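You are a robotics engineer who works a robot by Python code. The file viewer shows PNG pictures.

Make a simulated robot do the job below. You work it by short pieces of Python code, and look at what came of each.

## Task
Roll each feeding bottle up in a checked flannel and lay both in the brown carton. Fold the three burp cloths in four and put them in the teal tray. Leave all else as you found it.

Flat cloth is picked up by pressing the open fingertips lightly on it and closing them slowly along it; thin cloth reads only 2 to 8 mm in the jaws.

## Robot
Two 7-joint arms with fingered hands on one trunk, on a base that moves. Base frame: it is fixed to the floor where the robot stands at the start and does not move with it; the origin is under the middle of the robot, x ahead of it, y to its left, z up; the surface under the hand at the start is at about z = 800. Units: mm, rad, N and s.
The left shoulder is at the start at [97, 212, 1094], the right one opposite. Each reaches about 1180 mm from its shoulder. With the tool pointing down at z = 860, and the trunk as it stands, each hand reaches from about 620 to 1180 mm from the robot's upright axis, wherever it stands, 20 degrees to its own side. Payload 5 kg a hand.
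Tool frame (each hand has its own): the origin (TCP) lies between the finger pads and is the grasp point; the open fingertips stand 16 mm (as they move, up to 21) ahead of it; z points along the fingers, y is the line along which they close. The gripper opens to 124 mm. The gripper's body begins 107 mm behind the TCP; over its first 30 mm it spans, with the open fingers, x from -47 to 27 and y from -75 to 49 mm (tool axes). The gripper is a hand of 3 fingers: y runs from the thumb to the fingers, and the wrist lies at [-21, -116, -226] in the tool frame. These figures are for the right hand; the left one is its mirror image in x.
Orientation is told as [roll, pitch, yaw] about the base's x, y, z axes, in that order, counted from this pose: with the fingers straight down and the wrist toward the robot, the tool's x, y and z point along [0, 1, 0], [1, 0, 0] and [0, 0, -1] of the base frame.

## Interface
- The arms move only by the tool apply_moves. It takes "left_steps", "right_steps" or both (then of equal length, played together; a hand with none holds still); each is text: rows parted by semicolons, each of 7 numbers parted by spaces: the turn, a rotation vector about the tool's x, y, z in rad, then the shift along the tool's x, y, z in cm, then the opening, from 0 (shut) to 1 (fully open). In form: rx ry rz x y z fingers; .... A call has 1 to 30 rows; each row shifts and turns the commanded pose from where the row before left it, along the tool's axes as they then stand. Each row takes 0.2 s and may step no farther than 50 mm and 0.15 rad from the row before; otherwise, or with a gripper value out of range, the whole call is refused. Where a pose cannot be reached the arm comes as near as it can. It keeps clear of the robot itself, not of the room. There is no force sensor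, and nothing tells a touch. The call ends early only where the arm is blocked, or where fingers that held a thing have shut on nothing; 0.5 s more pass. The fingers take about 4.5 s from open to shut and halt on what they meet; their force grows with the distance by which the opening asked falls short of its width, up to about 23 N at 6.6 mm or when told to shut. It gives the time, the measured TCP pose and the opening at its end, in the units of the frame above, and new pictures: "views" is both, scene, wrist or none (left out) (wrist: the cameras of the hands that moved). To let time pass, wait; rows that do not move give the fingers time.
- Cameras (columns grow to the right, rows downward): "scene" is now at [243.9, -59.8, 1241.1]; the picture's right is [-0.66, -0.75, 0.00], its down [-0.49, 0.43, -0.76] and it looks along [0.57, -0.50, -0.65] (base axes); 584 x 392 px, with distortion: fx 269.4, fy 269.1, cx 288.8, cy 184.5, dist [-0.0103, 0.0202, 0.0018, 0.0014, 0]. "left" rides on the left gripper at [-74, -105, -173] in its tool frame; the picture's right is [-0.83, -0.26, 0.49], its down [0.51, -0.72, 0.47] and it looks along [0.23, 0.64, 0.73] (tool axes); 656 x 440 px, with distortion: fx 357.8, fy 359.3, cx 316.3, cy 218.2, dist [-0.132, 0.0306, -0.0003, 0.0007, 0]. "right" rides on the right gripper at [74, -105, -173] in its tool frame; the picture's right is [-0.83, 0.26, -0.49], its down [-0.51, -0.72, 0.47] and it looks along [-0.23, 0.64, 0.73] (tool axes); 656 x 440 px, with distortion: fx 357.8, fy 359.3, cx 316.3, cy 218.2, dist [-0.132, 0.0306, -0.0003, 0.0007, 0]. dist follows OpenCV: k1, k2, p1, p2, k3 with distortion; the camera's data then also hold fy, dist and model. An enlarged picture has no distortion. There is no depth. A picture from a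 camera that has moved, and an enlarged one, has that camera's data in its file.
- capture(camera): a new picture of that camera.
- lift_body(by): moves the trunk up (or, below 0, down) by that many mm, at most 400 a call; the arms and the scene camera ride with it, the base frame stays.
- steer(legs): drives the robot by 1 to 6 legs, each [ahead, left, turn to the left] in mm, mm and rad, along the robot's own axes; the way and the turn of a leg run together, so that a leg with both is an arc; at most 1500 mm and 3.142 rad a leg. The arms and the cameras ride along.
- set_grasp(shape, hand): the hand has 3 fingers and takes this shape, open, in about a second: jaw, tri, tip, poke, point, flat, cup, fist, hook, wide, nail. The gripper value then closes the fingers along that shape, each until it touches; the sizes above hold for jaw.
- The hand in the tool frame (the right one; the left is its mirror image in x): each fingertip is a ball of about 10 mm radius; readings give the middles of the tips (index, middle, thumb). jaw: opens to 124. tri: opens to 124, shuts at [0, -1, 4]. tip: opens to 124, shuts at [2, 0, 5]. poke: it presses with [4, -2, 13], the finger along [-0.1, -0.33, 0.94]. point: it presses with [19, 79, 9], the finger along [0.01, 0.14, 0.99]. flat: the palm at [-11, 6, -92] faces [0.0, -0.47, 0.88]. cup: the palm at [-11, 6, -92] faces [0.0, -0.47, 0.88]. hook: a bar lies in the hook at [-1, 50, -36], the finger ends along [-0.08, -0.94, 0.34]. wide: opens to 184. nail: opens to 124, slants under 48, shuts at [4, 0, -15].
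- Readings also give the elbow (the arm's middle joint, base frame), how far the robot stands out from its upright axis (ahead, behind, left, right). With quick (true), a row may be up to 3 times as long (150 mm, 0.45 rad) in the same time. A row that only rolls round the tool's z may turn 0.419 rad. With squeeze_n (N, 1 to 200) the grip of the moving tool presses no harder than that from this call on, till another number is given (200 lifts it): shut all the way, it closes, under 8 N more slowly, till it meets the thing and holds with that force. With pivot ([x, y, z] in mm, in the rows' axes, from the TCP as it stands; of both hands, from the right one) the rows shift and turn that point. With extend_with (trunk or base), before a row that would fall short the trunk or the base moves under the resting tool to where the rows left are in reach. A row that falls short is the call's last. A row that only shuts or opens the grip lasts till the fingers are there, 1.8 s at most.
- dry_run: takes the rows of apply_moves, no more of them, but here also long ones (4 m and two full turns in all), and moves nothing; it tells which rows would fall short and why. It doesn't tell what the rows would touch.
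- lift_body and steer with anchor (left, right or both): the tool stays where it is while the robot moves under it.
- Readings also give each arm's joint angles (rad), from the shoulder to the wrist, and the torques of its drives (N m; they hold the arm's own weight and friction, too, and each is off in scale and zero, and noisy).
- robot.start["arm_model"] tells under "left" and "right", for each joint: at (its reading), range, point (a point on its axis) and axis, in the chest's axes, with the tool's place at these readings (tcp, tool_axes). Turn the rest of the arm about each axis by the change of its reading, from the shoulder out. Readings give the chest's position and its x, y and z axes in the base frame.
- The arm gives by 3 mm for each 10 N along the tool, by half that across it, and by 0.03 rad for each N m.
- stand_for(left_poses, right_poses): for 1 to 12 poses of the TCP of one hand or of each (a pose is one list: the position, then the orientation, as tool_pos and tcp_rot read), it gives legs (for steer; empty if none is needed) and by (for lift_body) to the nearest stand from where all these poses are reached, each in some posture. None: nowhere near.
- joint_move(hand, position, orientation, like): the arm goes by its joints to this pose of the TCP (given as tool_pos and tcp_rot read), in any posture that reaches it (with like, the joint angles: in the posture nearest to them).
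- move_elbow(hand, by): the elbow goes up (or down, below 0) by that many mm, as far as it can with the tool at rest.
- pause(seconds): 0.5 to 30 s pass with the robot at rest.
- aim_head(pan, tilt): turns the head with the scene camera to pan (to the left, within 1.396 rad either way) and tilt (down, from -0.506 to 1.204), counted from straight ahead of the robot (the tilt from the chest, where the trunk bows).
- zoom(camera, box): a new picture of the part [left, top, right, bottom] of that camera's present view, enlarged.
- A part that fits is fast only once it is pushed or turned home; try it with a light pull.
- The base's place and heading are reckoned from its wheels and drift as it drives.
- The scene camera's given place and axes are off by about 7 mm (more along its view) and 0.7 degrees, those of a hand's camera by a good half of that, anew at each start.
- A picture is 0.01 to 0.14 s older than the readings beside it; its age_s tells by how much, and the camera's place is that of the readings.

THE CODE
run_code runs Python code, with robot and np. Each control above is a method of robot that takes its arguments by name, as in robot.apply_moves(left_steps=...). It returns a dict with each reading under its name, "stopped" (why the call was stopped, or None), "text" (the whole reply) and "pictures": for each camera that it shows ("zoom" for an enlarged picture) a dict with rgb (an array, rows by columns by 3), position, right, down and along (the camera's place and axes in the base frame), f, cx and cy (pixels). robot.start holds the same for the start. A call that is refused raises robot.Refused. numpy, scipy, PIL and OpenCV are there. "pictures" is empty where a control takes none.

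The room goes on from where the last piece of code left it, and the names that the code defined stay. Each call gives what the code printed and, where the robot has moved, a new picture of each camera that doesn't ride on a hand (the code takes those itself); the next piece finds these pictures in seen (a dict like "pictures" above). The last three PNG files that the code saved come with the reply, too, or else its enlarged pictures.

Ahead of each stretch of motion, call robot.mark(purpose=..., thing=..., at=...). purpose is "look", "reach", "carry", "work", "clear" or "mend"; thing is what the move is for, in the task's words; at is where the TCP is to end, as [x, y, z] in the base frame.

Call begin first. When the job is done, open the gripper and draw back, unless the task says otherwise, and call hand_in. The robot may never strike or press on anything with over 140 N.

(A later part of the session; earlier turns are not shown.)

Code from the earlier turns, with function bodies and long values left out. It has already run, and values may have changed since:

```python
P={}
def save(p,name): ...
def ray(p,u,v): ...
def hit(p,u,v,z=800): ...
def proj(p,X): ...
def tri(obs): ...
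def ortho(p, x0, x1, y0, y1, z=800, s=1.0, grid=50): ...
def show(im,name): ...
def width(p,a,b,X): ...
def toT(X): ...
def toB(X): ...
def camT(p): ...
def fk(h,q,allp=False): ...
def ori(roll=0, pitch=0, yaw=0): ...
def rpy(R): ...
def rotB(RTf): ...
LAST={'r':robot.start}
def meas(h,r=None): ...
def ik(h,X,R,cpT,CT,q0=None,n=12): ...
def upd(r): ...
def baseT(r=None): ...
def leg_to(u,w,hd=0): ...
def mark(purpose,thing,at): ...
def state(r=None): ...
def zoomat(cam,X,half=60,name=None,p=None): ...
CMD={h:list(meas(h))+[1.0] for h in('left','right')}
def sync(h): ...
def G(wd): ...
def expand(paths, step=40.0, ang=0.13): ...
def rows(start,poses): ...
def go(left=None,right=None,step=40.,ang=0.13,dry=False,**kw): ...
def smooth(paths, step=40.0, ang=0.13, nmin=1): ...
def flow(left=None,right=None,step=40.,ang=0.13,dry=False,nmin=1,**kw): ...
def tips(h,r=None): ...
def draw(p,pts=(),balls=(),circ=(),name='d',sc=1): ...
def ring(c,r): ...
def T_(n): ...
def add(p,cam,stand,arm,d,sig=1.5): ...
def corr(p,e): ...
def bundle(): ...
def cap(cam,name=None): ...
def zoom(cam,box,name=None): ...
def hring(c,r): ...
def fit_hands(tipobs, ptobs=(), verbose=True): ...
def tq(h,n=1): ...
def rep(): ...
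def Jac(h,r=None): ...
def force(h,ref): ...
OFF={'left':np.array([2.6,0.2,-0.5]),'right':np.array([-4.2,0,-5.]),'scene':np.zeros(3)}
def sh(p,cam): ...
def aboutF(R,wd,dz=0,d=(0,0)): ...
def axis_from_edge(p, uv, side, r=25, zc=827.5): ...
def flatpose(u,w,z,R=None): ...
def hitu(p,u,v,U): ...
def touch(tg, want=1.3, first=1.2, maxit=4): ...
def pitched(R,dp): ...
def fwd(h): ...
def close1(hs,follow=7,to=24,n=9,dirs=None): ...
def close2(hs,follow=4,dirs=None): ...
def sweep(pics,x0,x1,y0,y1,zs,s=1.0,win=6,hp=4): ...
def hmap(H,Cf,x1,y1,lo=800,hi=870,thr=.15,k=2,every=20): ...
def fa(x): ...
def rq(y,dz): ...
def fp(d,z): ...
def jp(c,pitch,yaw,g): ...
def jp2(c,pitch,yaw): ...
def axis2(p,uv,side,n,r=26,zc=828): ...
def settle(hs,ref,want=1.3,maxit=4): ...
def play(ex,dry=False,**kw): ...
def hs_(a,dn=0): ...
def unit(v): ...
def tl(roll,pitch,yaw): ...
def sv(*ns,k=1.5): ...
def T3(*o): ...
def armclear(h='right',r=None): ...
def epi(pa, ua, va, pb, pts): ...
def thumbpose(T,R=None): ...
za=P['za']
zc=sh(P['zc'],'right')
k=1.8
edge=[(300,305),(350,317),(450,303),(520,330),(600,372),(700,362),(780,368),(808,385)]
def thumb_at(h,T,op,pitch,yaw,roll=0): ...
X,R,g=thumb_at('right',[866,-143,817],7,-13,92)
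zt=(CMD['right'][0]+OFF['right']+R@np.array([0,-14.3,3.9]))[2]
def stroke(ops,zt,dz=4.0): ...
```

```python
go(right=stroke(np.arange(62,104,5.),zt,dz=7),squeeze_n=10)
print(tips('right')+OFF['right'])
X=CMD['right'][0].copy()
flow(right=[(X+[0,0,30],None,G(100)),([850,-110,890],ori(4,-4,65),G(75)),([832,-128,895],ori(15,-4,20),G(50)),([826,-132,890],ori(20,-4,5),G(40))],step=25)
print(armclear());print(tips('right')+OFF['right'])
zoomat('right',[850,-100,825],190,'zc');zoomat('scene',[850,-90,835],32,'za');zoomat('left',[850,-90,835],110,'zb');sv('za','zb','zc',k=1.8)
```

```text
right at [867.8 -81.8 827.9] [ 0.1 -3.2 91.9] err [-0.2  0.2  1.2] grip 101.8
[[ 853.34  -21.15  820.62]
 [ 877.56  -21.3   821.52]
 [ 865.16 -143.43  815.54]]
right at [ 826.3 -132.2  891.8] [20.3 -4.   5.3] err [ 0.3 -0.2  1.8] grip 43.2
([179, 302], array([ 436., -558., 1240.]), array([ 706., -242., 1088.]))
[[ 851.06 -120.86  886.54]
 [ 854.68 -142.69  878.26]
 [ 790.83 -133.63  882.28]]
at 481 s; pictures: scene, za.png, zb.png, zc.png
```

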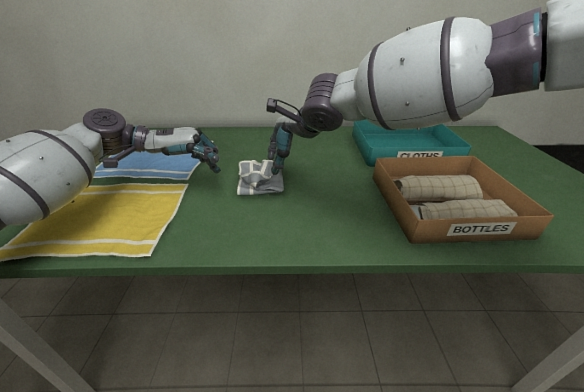

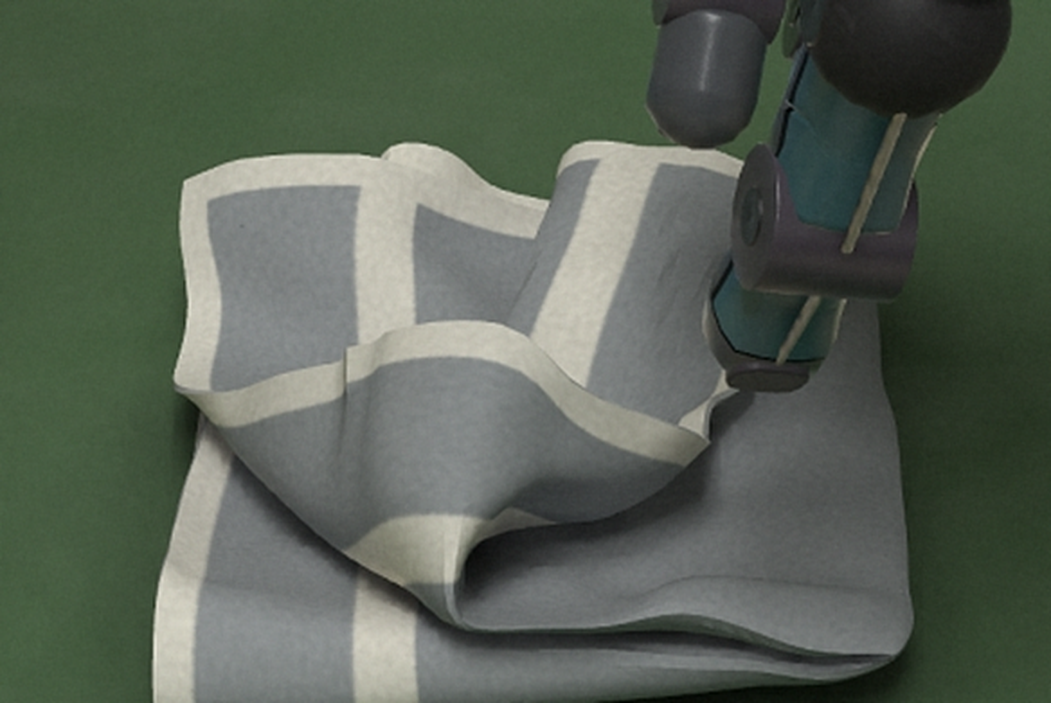

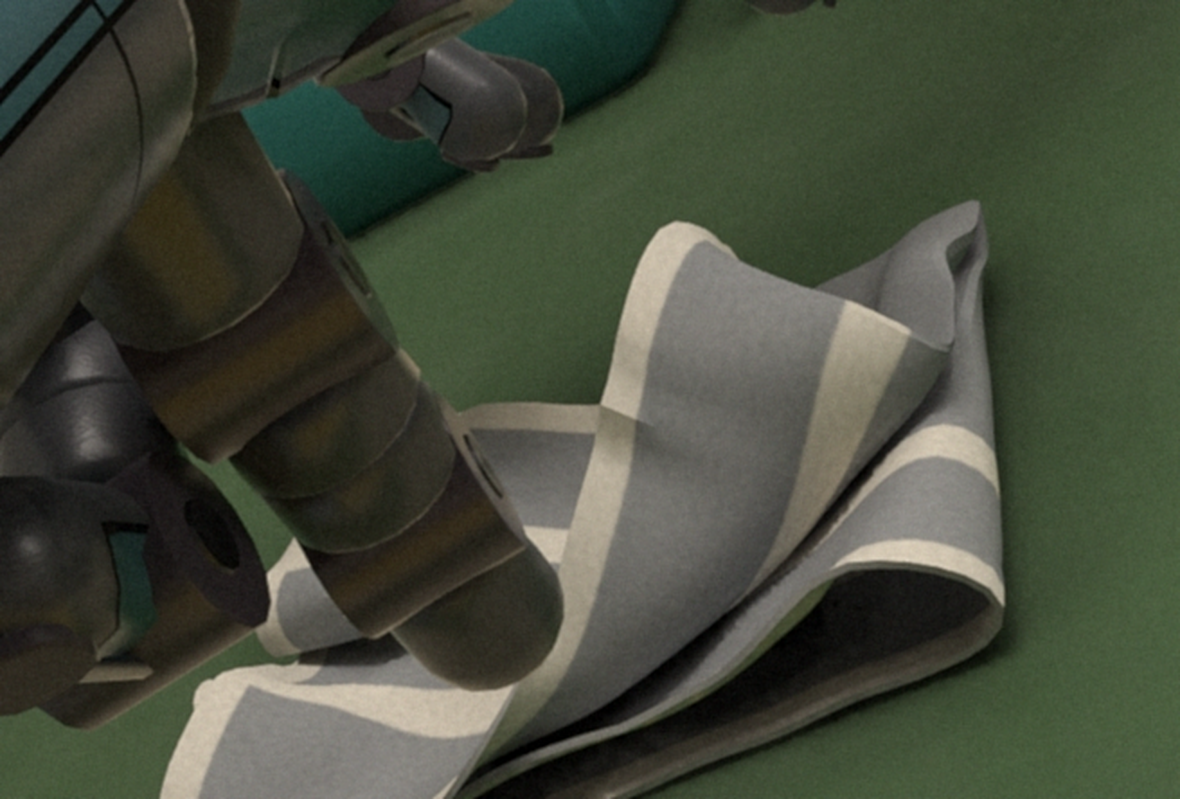

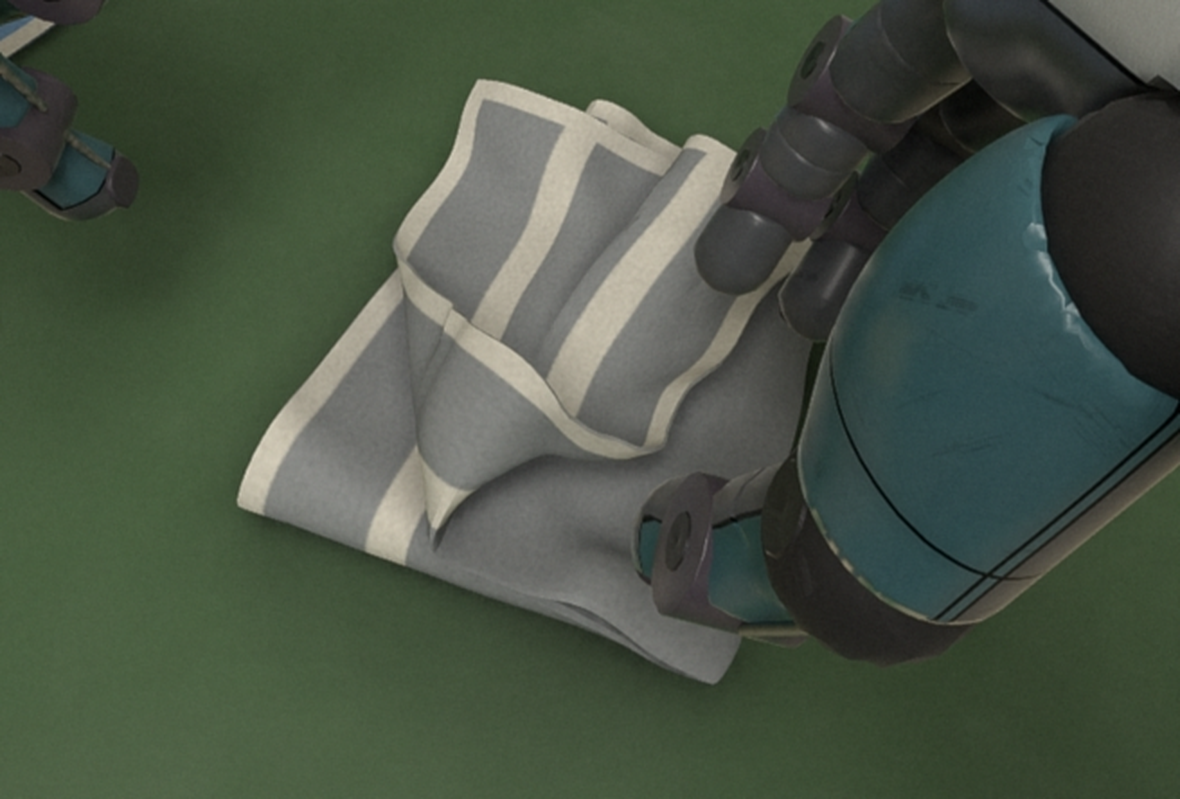

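```python
zb=sh(P['zb'],'left');zc=sh(P['zc'],'right');za=P['za'];k=1.8
print('kink',T3((za,346,349),(zc,451,306),(zb,601,405)))
print('right end',T3((za,708,441),(zc,655,452)))
edge=[(451,306),(480,328),(520,358),(550,385),(575,418),(610,437),(655,450)]
for px in [(400,328),(460,320),(520,332),(560,365),(600,400),(660,420)]: print(px,epi(za,*px,zc,edge)[:2])
print('top by left',epi(zb,675,222,zc,edge)[:2])
print('base kink',T3((za,458,622),(zc,436,545),(zb,948,350)))
print('stripe',T3((za,480,518),(zc,468,492)))
print('inner far corner',T3((za,183,179),(zc,478,80)))
```

```text
kink (array([833.69, -59.16, 845.78]), [1.8, 1.9, 1.0])
right end (array([ 822.4 , -121.37,  836.1 ]), [0.7, 0.7])
(400, 328) (array([821.63, -71.23, 859.39]), 0.1)
(460, 320) (array([816.57, -82.08, 864.01]), 0.1)
(520, 332) (array([813.61, -92.38, 863.43]), 0.0)
(560, 365) (array([813.38, -98.57, 857.13]), 0.1)
(600, 400) (array([ 814.97, -104.75,  849.18]), 0.1)
(660, 420) (array([ 818.3 , -114.4 ,  843.02]), 0.0)
top by left (array([818.1 , -86.81, 858.12]), 0.0)
base kink (array([787.63, -81.3 , 820.63]), [1.9, 1.5, 1.2])
stripe (array([792.72, -86.11, 840.35]), [0.0, 0.0])
inner far corner (array([919.16, -18.27, 832.53]), [0.5, 0.5])
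at 481 s; pictures: none, as the robot has not moved
```

```python
mark('mend','grey burp cloth, outer hem',[817,-103,853])
Rp=ori(24,-4,0)
flow(right=[([819,-114,876],Rp,G(30)),([817,-103,852],Rp,G(28))],step=14)
zoomat('right',[815,-100,845],110,'zc')
go(right=[(None,None,0,6)],squeeze_n=10)
print(LAST['r']['right_fingertips'])
zoomat('right',[815,-100,845],130,'zd');zoomat('scene',[850,-90,835],32,'za');sv('za','zc','zd',k=1.8)
```

```text
right at [ 816.7 -102.8  853.1] [23.8 -3.6  0.2] err [-0.3  0.2  1.1] grip 28.1
right at [ 816.7 -102.7  852.8] [23.8 -3.7  0.3] err [-0.3  0.3  0.8] grip 0.0
[[8.7, 8.2, 6.6], [-15.7, 1.6, 2.9], [-1.5, -7.8, 3.5]]
at 488 s; pictures: scene, za.png, zc.png, zd.png
```

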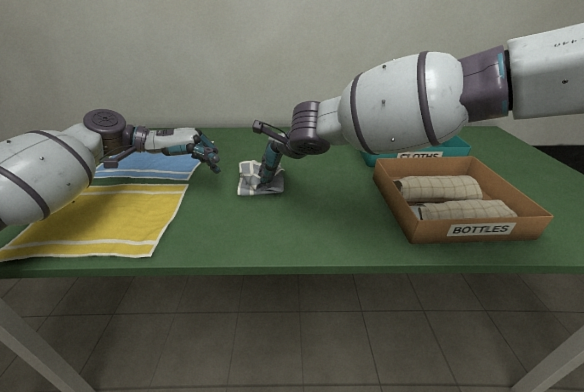

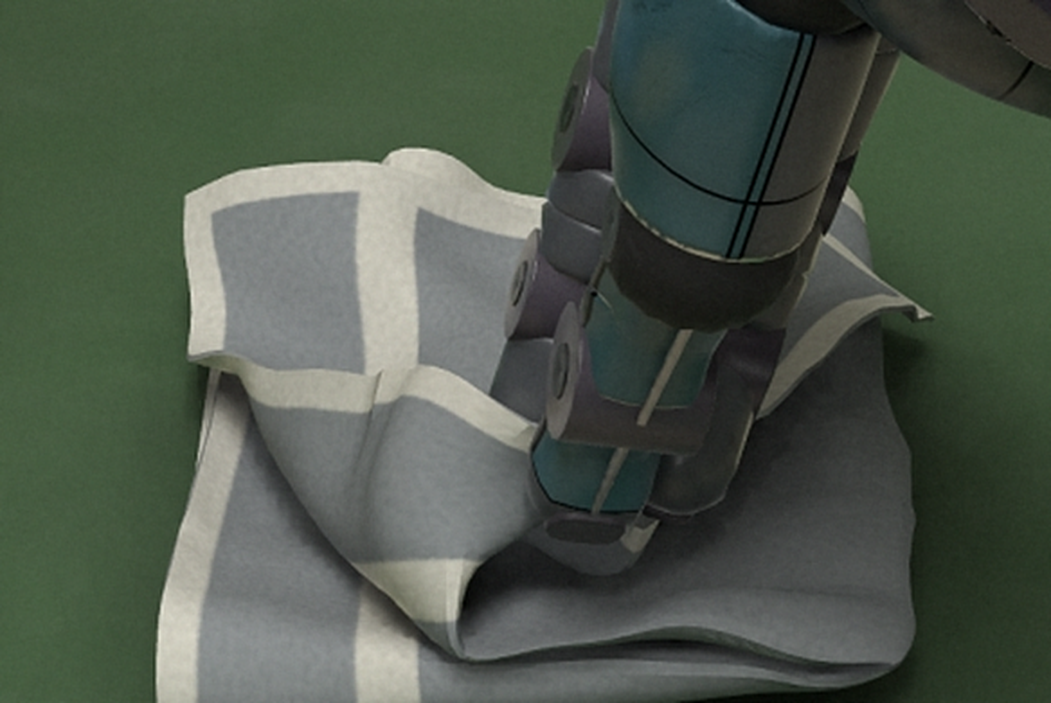

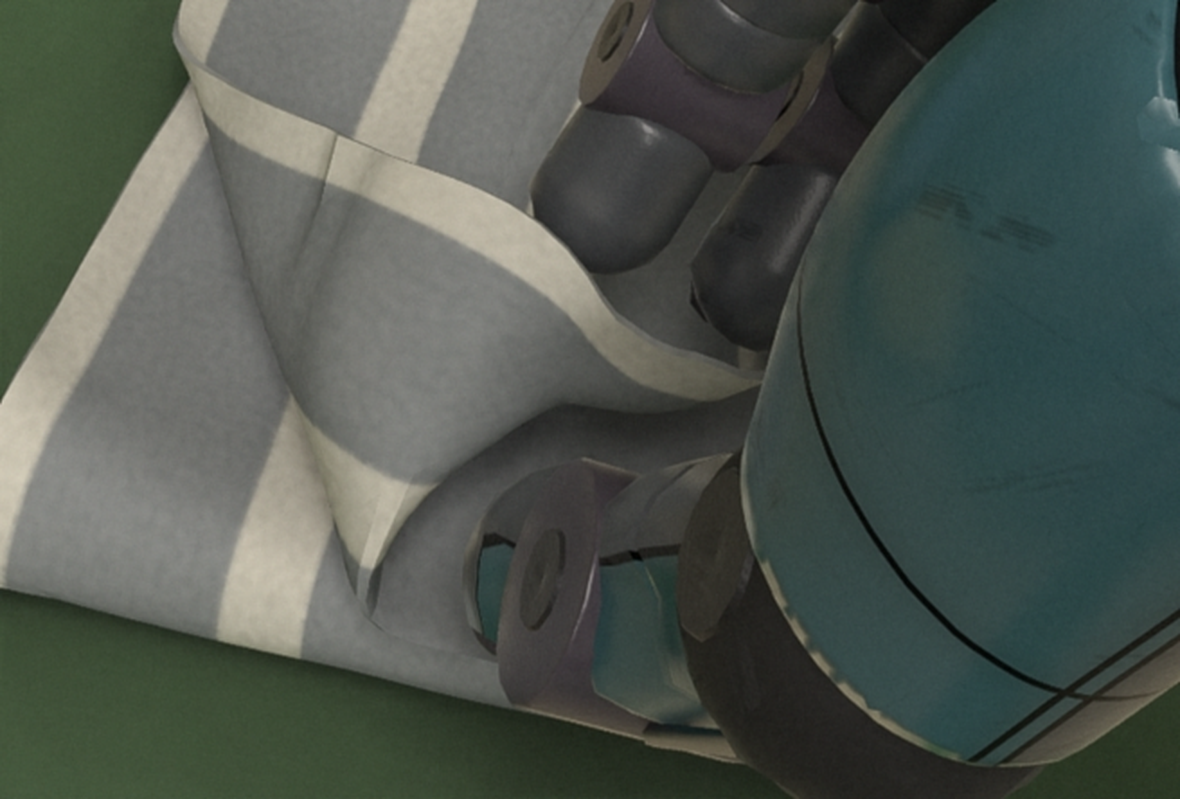

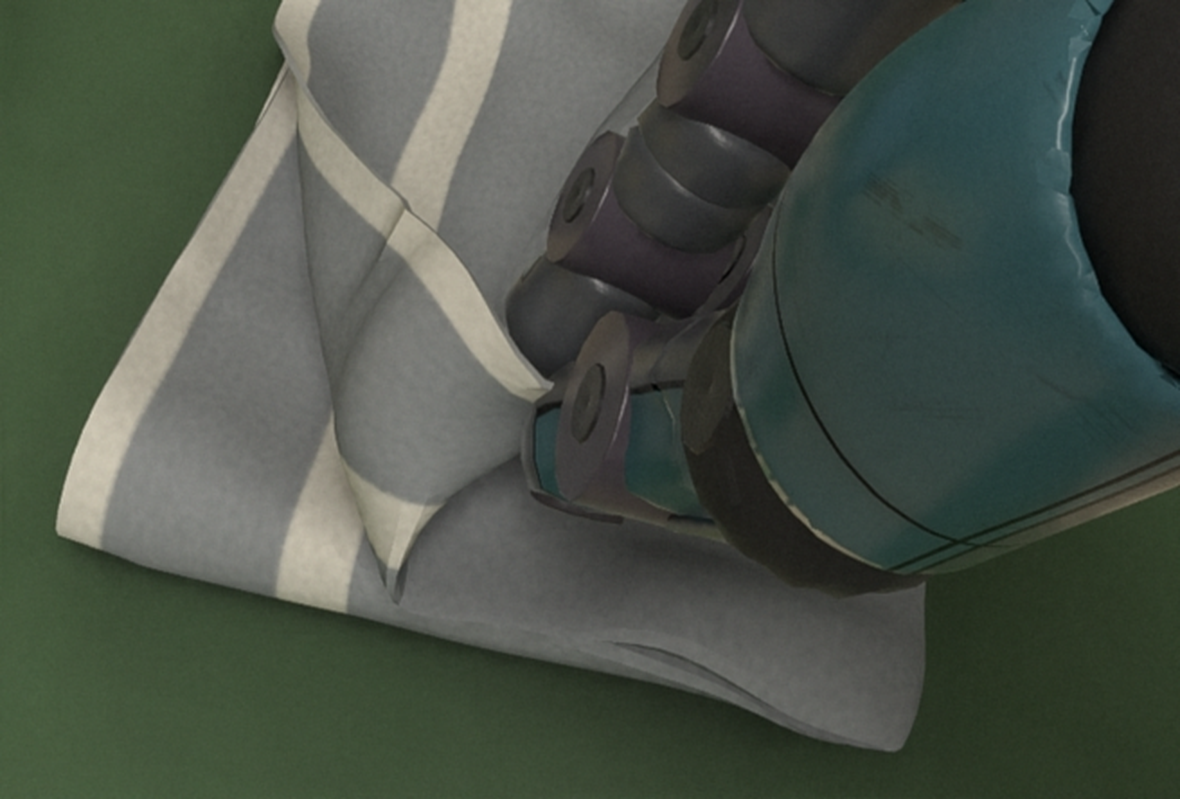

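```python
flow(right=[([818,-100,880],ori(16,-3,18),0),([822,-84,910],ori(4,0,55),0)],step=20)
print(LAST['r']['right_fingertips'],armclear())
zoomat('right',[850,-90,850],190,'zc');zoomat('scene',[850,-90,845],36,'za');zoomat('left',[850,-90,845],130,'zb');sv('za','zb','zc',k=1.8)
```

```text
right at [821.8 -84.  911.3] [ 4.   0.2 55.4] err [-0.2  0.   1.3] grip 0.0
[[8.1, 6.4, 5.5], [-15.7, 1.6, 2.9], [-0.8, -6.3, 4.7]] ([193, 295], array([ 471., -507., 1169.]), array([ 787., -200., 1136.]))
at 490 s; pictures: scene, za.png, zb.png, zc.png
```

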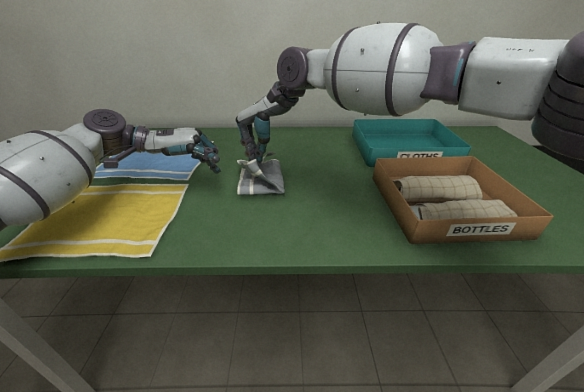

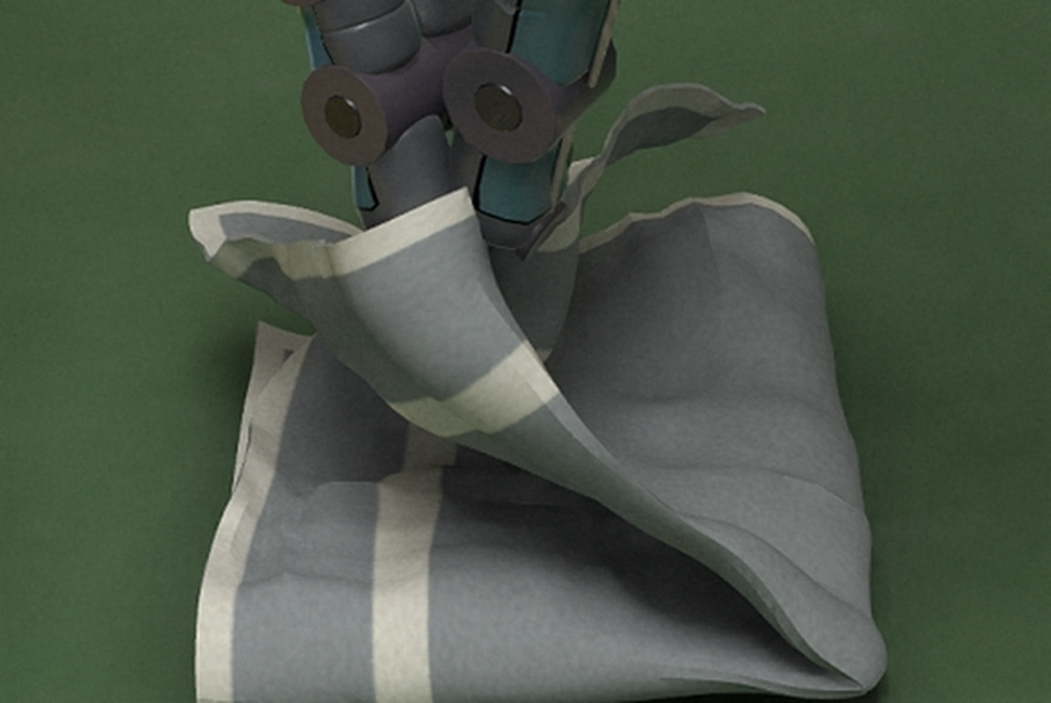

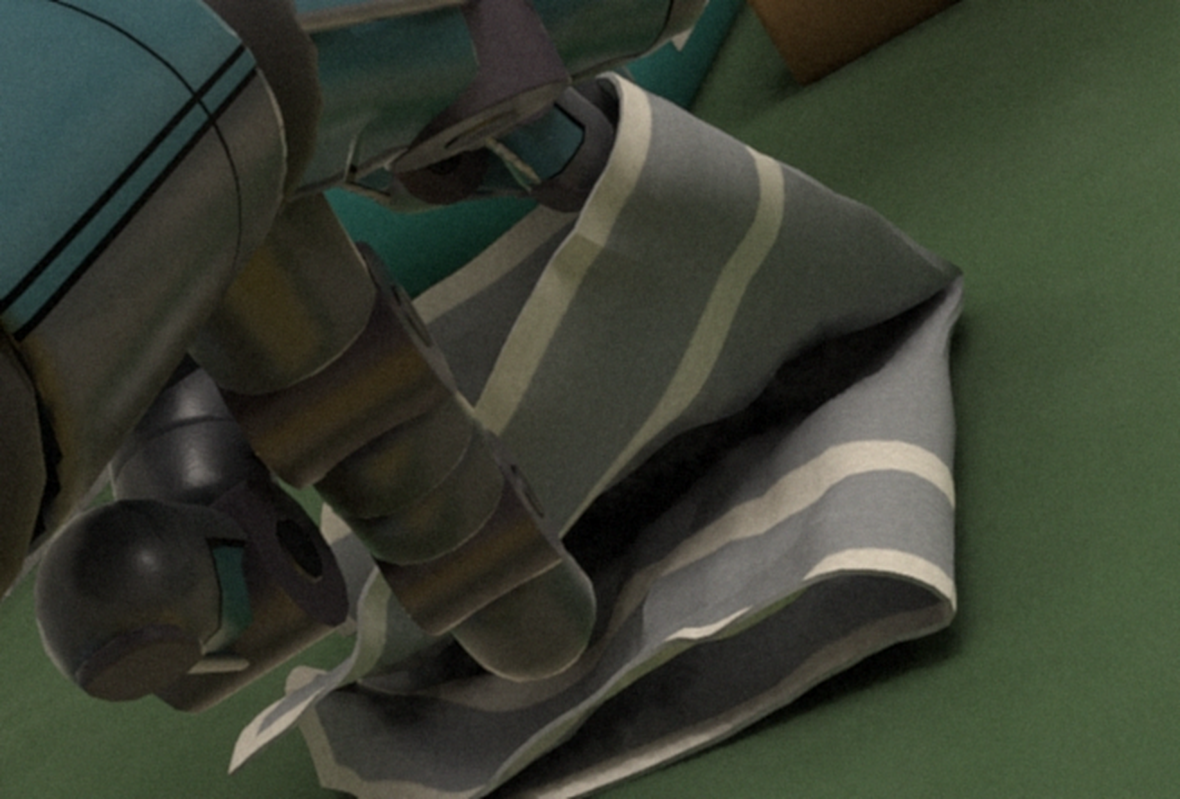

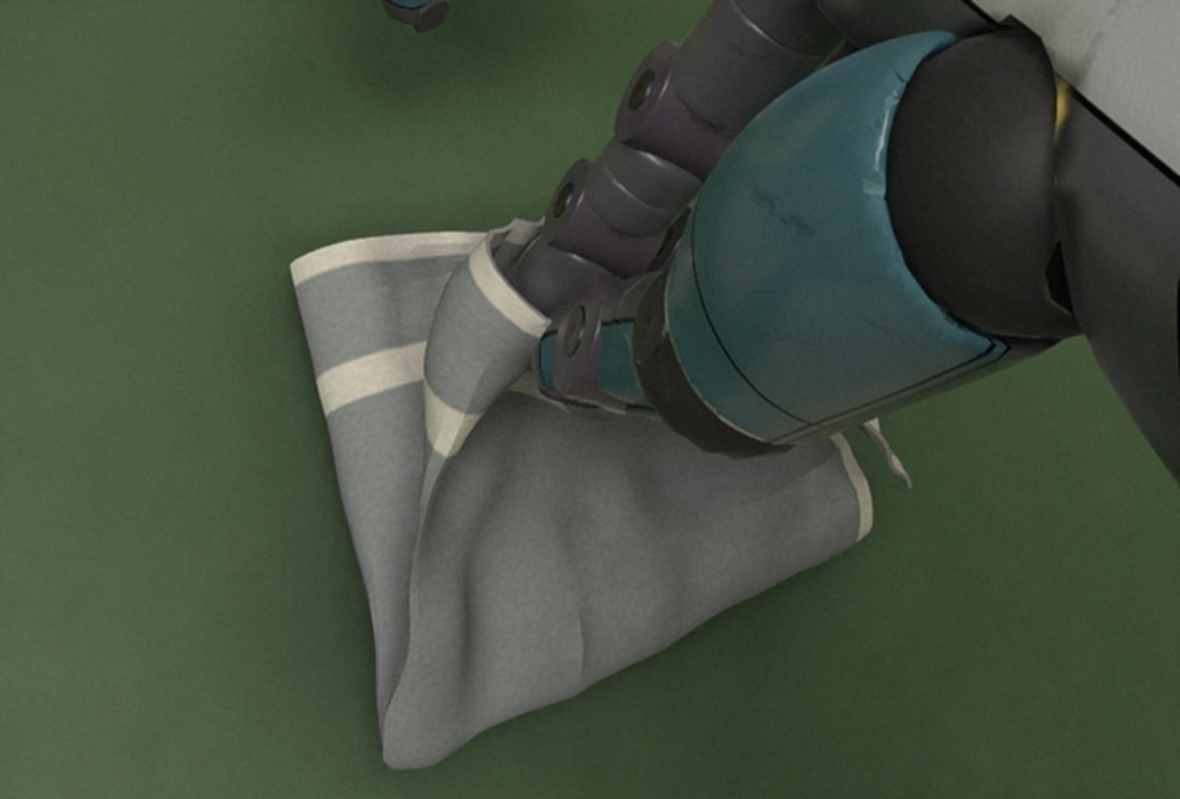

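```python
mark('work','grey burp cloth, second fold',[816,-42,848])
Lx=CMD['left'][0].copy()
wp=[([820,-66,900],ori(0,8,82),0),([817,-48,875],ori(0,18,100),0),([816,-42,848],ori(0,22,108),0)]
print(flow(right=wp,dry=True)['text'].split('\n')[0])
flow(right=wp,left=[(Lx+[-10,60,10],None,1.0),(Lx+[-25,110,25],ori(0,-33,-65),1.0),(Lx+[-35,135,35],ori(0,-33,-60),1.0)],step=25)
print(LAST['r']['right_fingertips'],armclear())
zoomat('right',[850,-90,830],230,'zc');zoomat('scene',[850,-70,845],36,'za');zoomat('left',[850,-70,835],90,'zb');sv('za','zb','zc',k=1.8)
```

```text
8 rows: every row is in reach
right fingertips at the last pose, as now bent (base frame): [[761.0, -271.0, 841.0], [785.0, -275.0, 846.0], [770.0, -282.0, 848.0]]
every row is in reach
left at [779.2 171.9 899.8] [  0.1 -32.9 -60. ] err [-0.6 -3.1 -0.4] grip 0.0
right at [815.7 -42.3 850. ] [  0.3  21.9 108.5] err [-0.3 -0.3  2. ] grip 0.0
[[9.5, 6.8, 6.3], [-15.3, 2.1, 4.6], [-1.7, -4.8, 4.0]] ([214, 341], array([ 487., -319., 1115.]), array([ 844.,  -57., 1103.]))
at 492 s; pictures: scene, za.png, zb.png, zc.png
```

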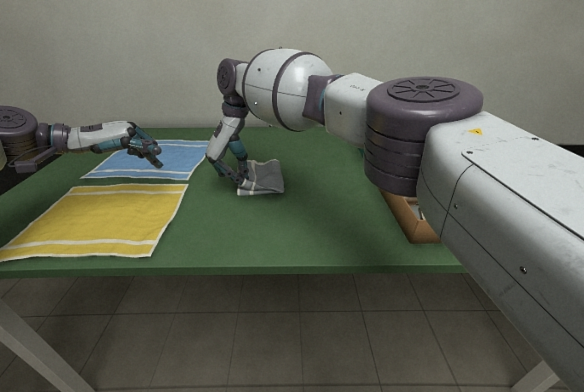

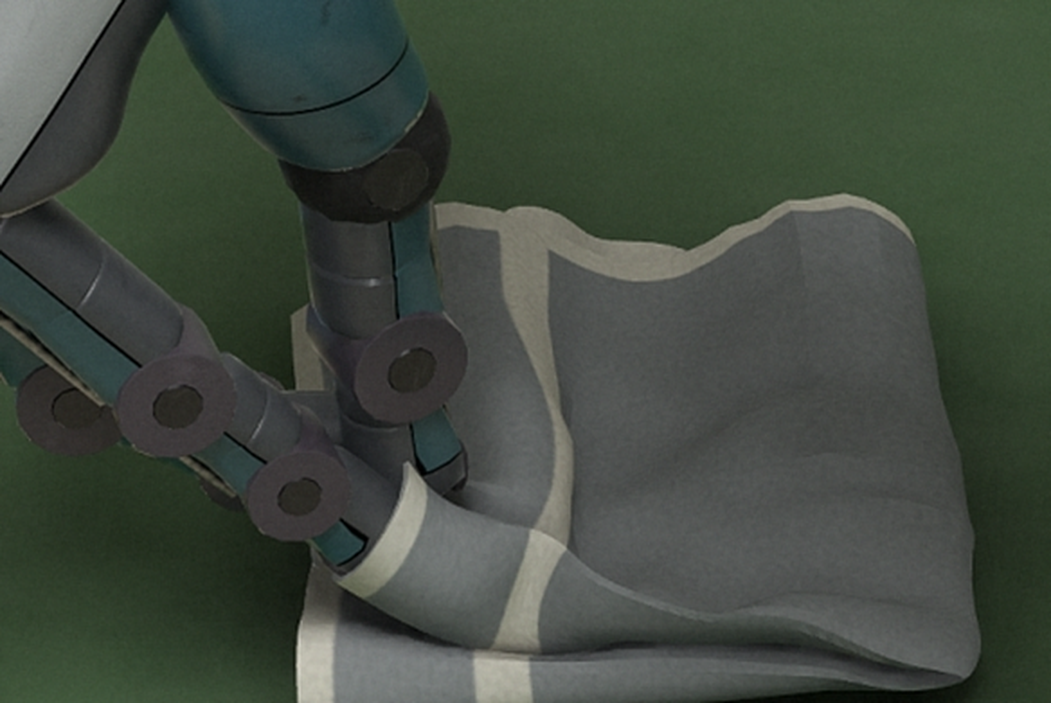

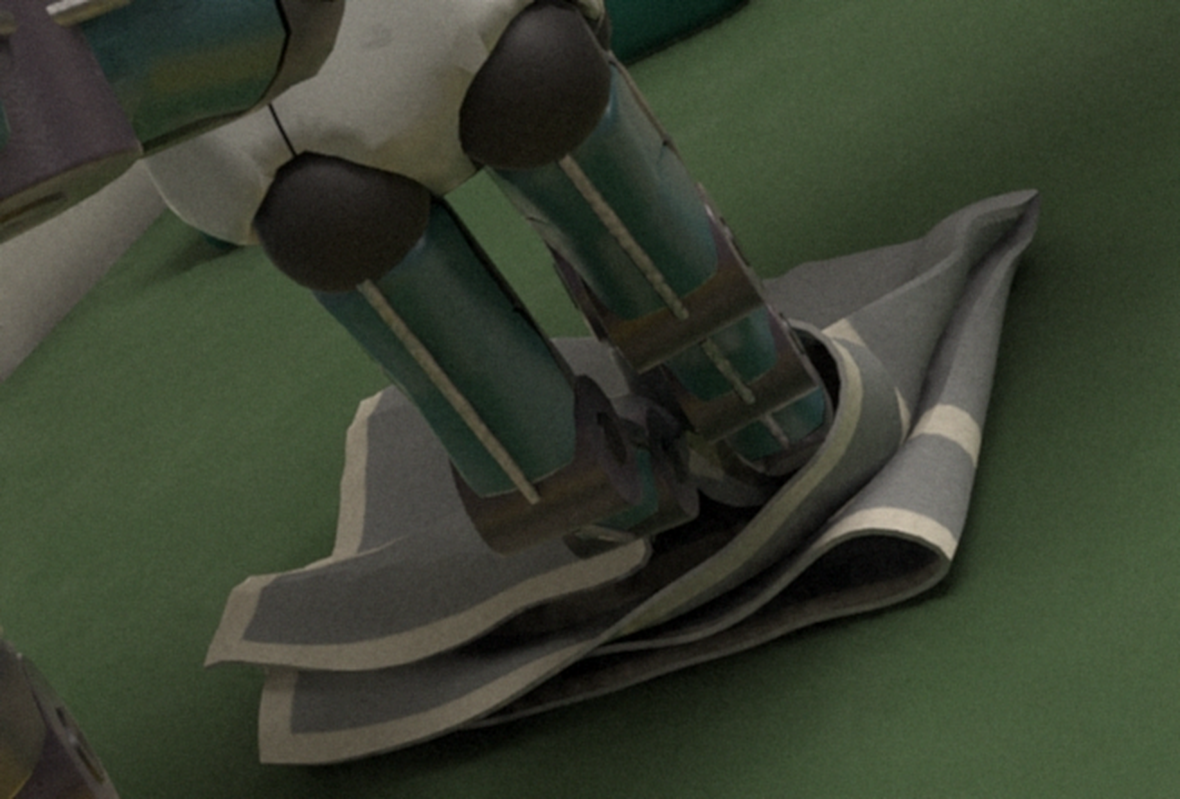

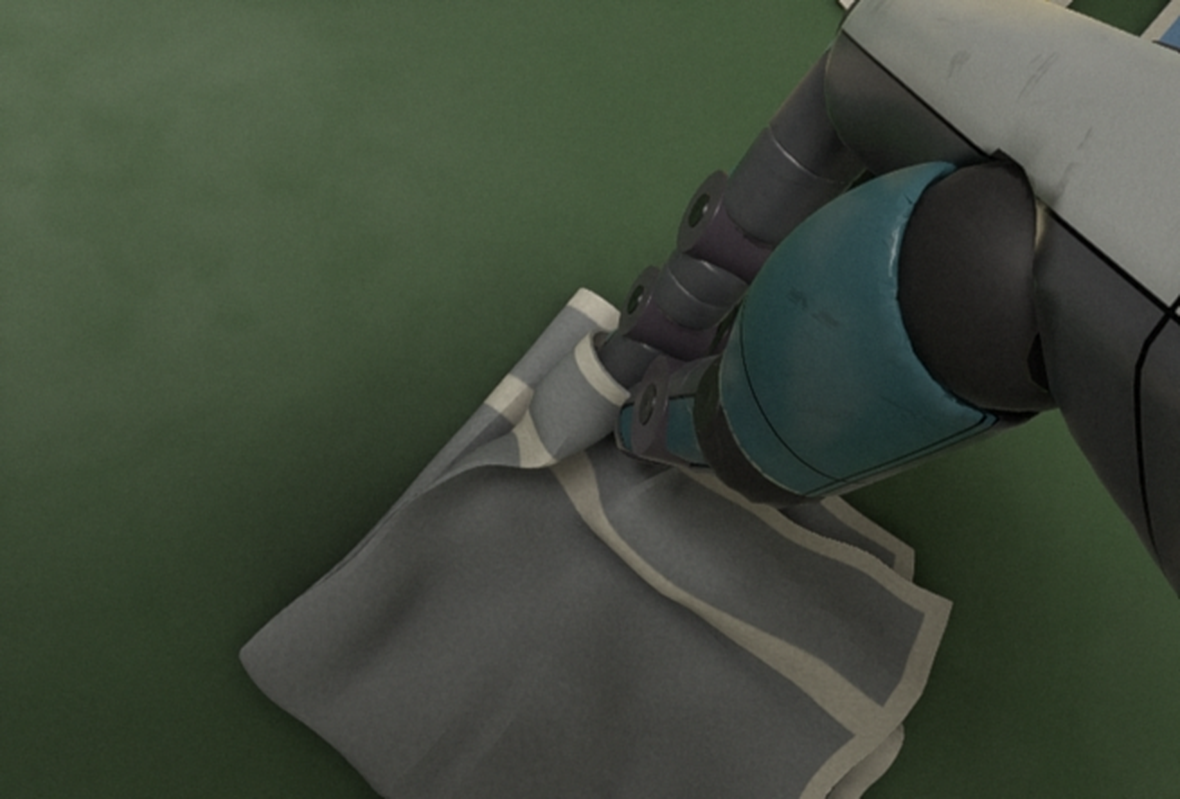

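```python
mark('clear','grey burp cloth',[830,-90,920])
go(right=[([815,-38,847],ori(0,22,106),G(16),4)])
flow(right=[([812,-22,858],ori(0,20,104),G(24)),([815,-22,890],ori(0,14,98),G(34)),([835,-90,925],ori(0,2,88),G(50))],step=22)
zoomat('right',[850,-90,830],190,'zc');zoomat('scene',[850,-90,835],36,'za');zoomat('left',[850,-70,825],80,'zb');sv('za','zb','zc',k=1.8)
```

```text
right at [814.5 -38.9 848.5] [  0.4  21.9 106.5] err [-0.5 -0.9  1.5] grip 15.1
right at [834.9 -90.8 926.9] [-0.2  1.7 88.1] err [-0.1 -0.8  1.9] grip 48.1
at 496 s; pictures: scene, za.png, zb.png, zc.png
```

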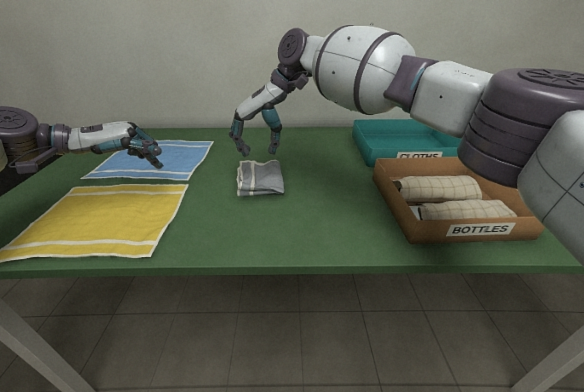

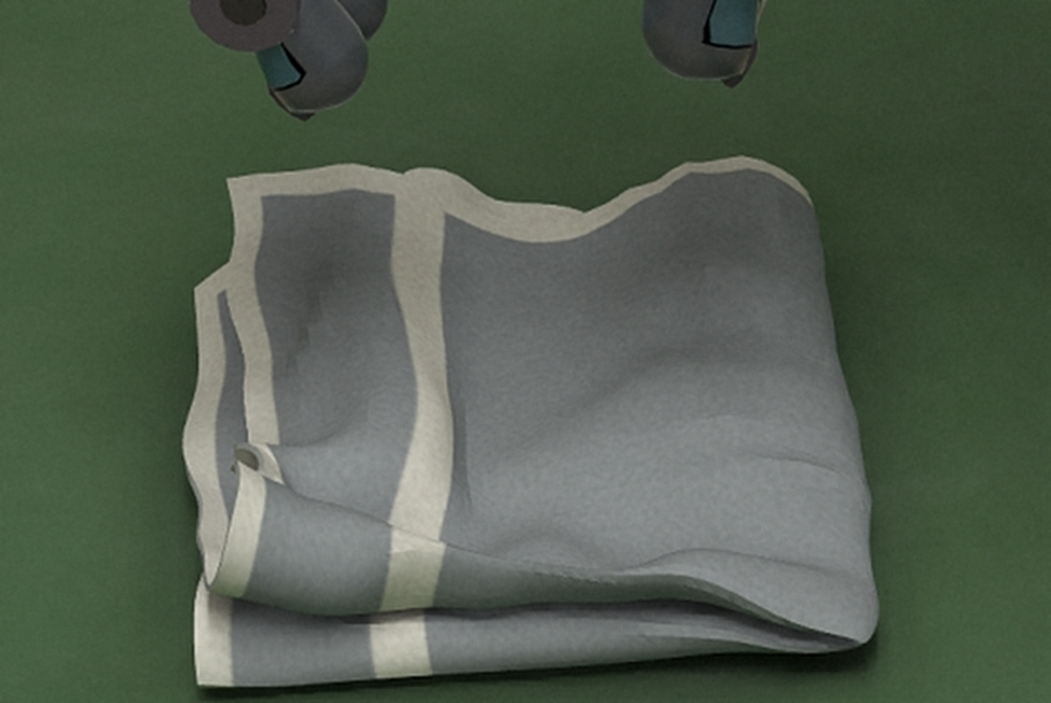

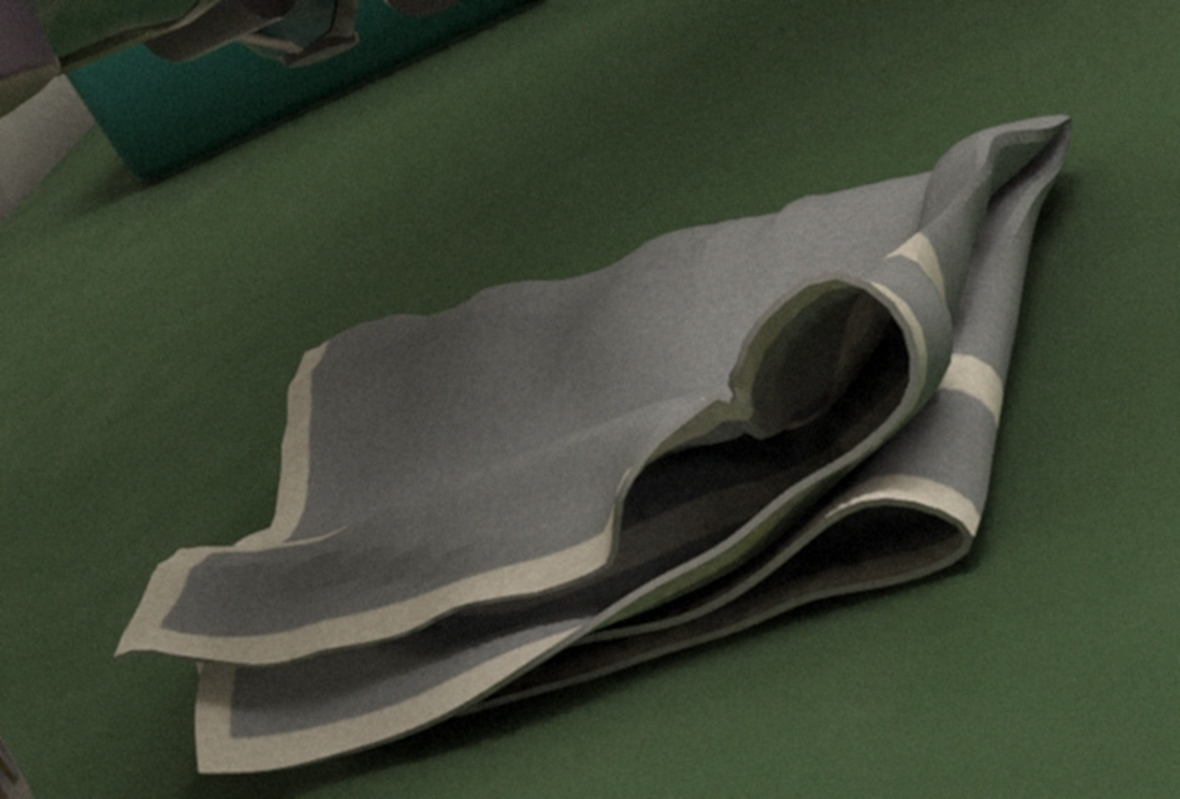

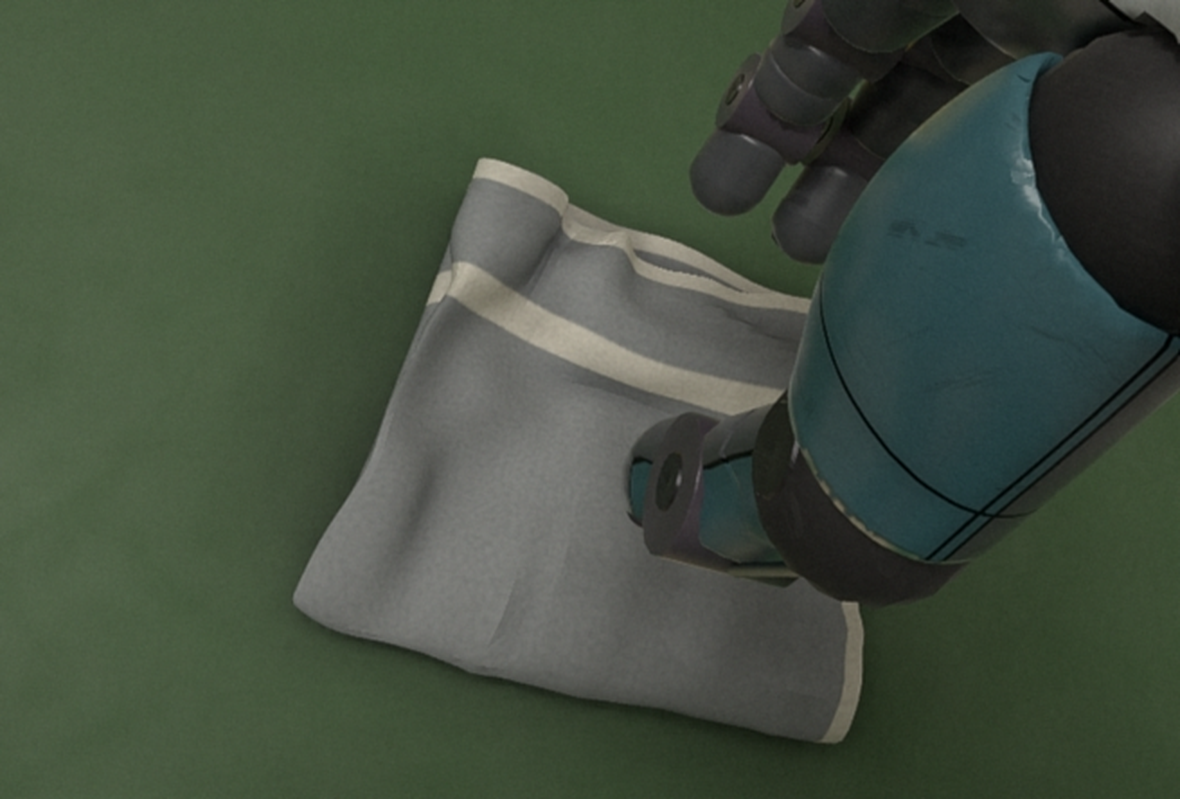

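```python
zc=sh(P['zc'],'right');za=P['za'];zb=sh(P['zb'],'left');k=1.8
print('corner',T3((za,878,630),(zc,293,602),(zb,1070,118)))
print('spine far',T3((za,812,205),(zc,845,738)))
for px in [(380,642),(480,675),(600,700),(720,722)]: print(hit(zc,px[0]/k,px[1]/k,812))
zoom('scene',[340,105,490,185],'zd');sv('zd',k=1.8)
for p in (-10,-15,-20,-30):
  for X in ([1140,-520,905],[1065,-520,832]):
    print(p,X,go(right=[([950,-400,980],ori(0,p,0),0),(X,ori(0,p,0),0)],dry=True)['text'].split('\n')[0][:170])
```

```text
corner (array([ 788.97, -157.09,  810.12]), [3.0, 1.1, 2.4])
spine far (array([ 947.17, -141.12,  815.55]), [1.4, 1.4])
[ 811.6  -157.81  812.  ]
[ 838.66 -156.83  812.  ]
[ 872.22 -152.47  812.  ]
[ 908.63 -147.03  812.  ]
18 rows: right hand would fall short: row 17, 18 (row 17: the arm is stretched; short by 36.0 mm and 0.0 rad; no clear posture reaches the last pose from here; it does with the base 200.0 mm ahead and 0.0 to the left; with extend_with the robot looks for a place from which the rows are in reach)
right fingertips at the last pose, as now bent (base frame): [[979.0, -828.0, 907.0], [973.0, -851.0, 907.0], [911.0, -816.0, 897.0]]
-10 [1140, -520, 905] right hand would fall short: row 17, 18 (row 17: the arm is stretched; short by 36.0 mm and 0.0 rad; no clear posture reaches the last pose from here; it does with the ba
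18 rows: every row is in reach
right fingertips at the last pose, as now bent (base frame): [[907.0, -807.0, 834.0], [901.0, -830.0, 834.0], [839.0, -795.0, 824.0]]
-10 [1065, -520, 832] every row is in reach
18 rows: right hand would fall short: row 17, 18 (row 17: the arm is stretched; short by 17.0 mm and 0.0 rad; no clear posture reaches the last pose from here; it does with the base 100.0 mm ahead and 0.0 to the left and the trunk moved by -150.0; with extend_with the robot looks for a place from which the rows are in reach)
right fingertips at the last pose, as now bent (base frame): [[979.0, -828.0, 910.0], [973.0, -851.0, 910.0], [912.0, -816.0, 894.0]]
-15 [1140, -520, 905] right hand would fall short: row 17, 18 (row 17: the arm is stretched; short by 17.0 mm and 0.0 rad; no clear posture reaches the last pose from here; it does with the ba
18 rows: every row is in reach
right fingertips at the last pose, as now bent (base frame): [[906.0, -806.0, 837.0], [901.0, -830.0, 837.0], [840.0, -795.0, 821.0]]
-15 [1065, -520, 832] every row is in reach
19 rows: right hand would fall short: row 19 (row 19: the arm is stretched; short by 38.0 mm and 0.0 rad; the last pose is in reach with the trunk moved by -200.0 mm; with extend_with the robot looks for a place from which the rows are in reach)
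right fingertips at the last pose, as now bent (base frame): [[978.0, -828.0, 913.0], [972.0, -851.0, 913.0], [913.0, -817.0, 891.0]]
-20 [1140, -520, 905] right hand would fall short: row 19 (row 19: the arm is stretched; short by 38.0 mm and 0.0 rad; the last pose is in reach with the trunk moved by -200.0 mm; with extend_
19 rows: every row is in reach
right fingertips at the last pose, as now bent (base frame): [[906.0, -806.0, 840.0], [900.0, -830.0, 840.0], [841.0, -795.0, 819.0]]
-20 [1065, -520, 832] every row is in reach
19 rows: right hand would fall short: row 19 (row 19: the arm is stretched; short by 9.0 mm and 0.0 rad; the last pose is in reach with the trunk moved by -50.0 mm; with extend_with the robot looks for a place from which the rows are in reach)
right fingertips at the last pose, as now bent (base frame): [[977.0, -827.0, 919.0], [971.0, -851.0, 919.0], [916.0, -818.0, 886.0]]
-30 [1140, -520, 905] right hand would fall short: row 19 (row 19: the arm is stretched; short by 9.0 mm and 0.0 rad; the last pose is in reach with the trunk moved by -50.0 mm; with extend_wi
19 rows: every row is in reach
right fingertips at the last pose, as now bent (base frame): [[905.0, -806.0, 846.0], [899.0, -829.0, 847.0], [844.0, -796.0, 814.0]]
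-30 [1065, -520, 832] every row is in reach
at 496 s; pictures: scene, zd.png, zd.png
```

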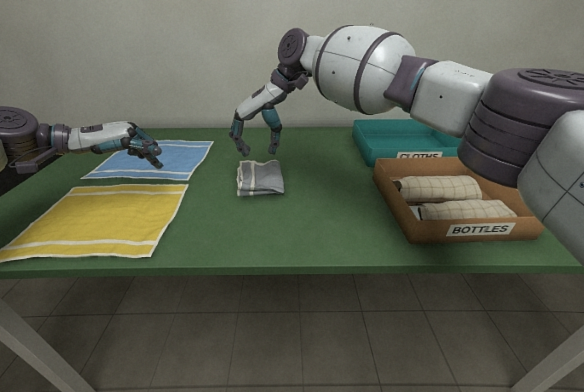

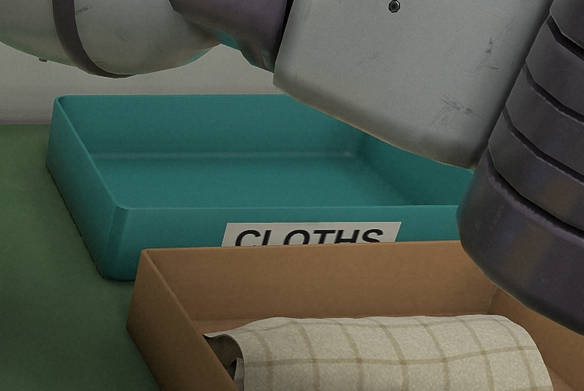

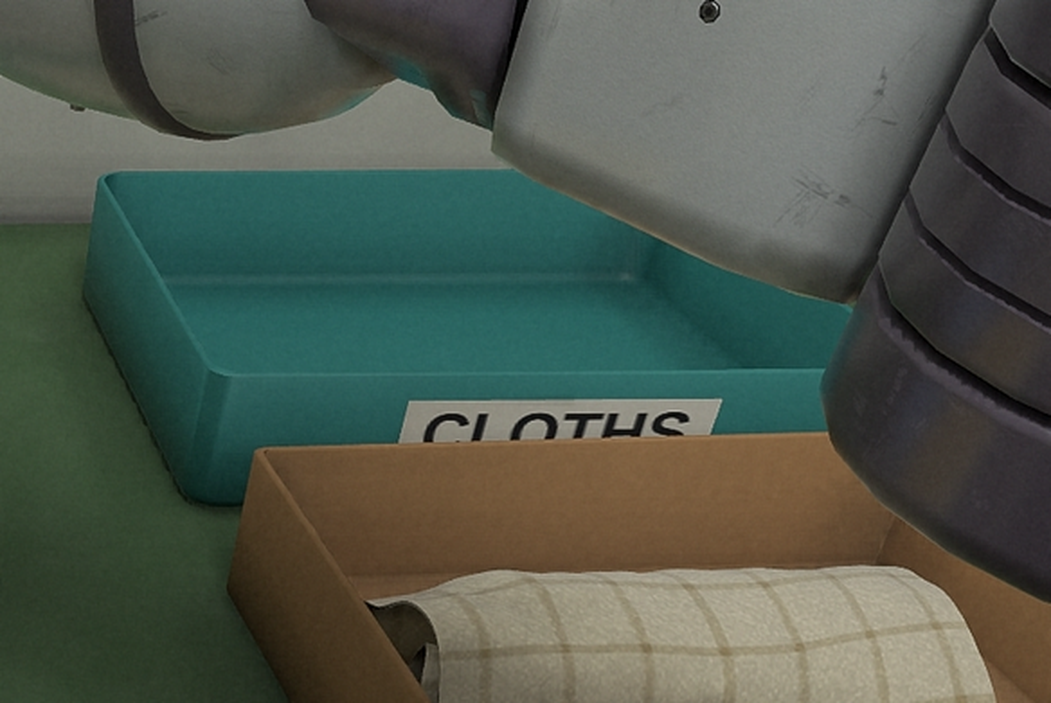

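```python
mark('reach','folded grey burp cloth, spine',[856,-146,824])
a=thumb_at('right',[852,-170,850],26,-8,96);b=thumb_at('right',[852,-170,828],26,-8,96)
flow(right=[(np.array([850,-135,900]),ori(0,-4,93),G(34)),a,b],step=25)
X,R,g=thumb_at('right',[852,-170,812.5],26,-8,96)
print(touch({'right':(X[:2],X[2],R)},want=1.5));print(tips('right')+OFF['right'],armclear())
zoomat('right',[850,-140,815],150,'zc');zoomat('scene',[850,-110,825],32,'za');sv('za','zc',k=1.8)
```

```text
right at [ 854.5 -147.   841. ] [-0.1 -8.  96. ] err [0.7 0.1 1.2] grip 29.0
right at [ 854.1 -147.1  825.3] [-0.1 -7.8 96. ] err [0.3 0.1 2.2] grip 27.5
   right z 825.3 err 2.2 F 3.2
{'right': np.float64(825.2999999999998)}
[[ 838.89 -126.1   818.14]
 [ 863.21 -123.1   818.56]
 [ 852.59 -169.4   814.3 ]] ([76, 141], array([ 482., -463., 1044.]), array([ 890., -290., 1034.]))
at 498 s; pictures: scene, za.png, za.png, zc.png
```

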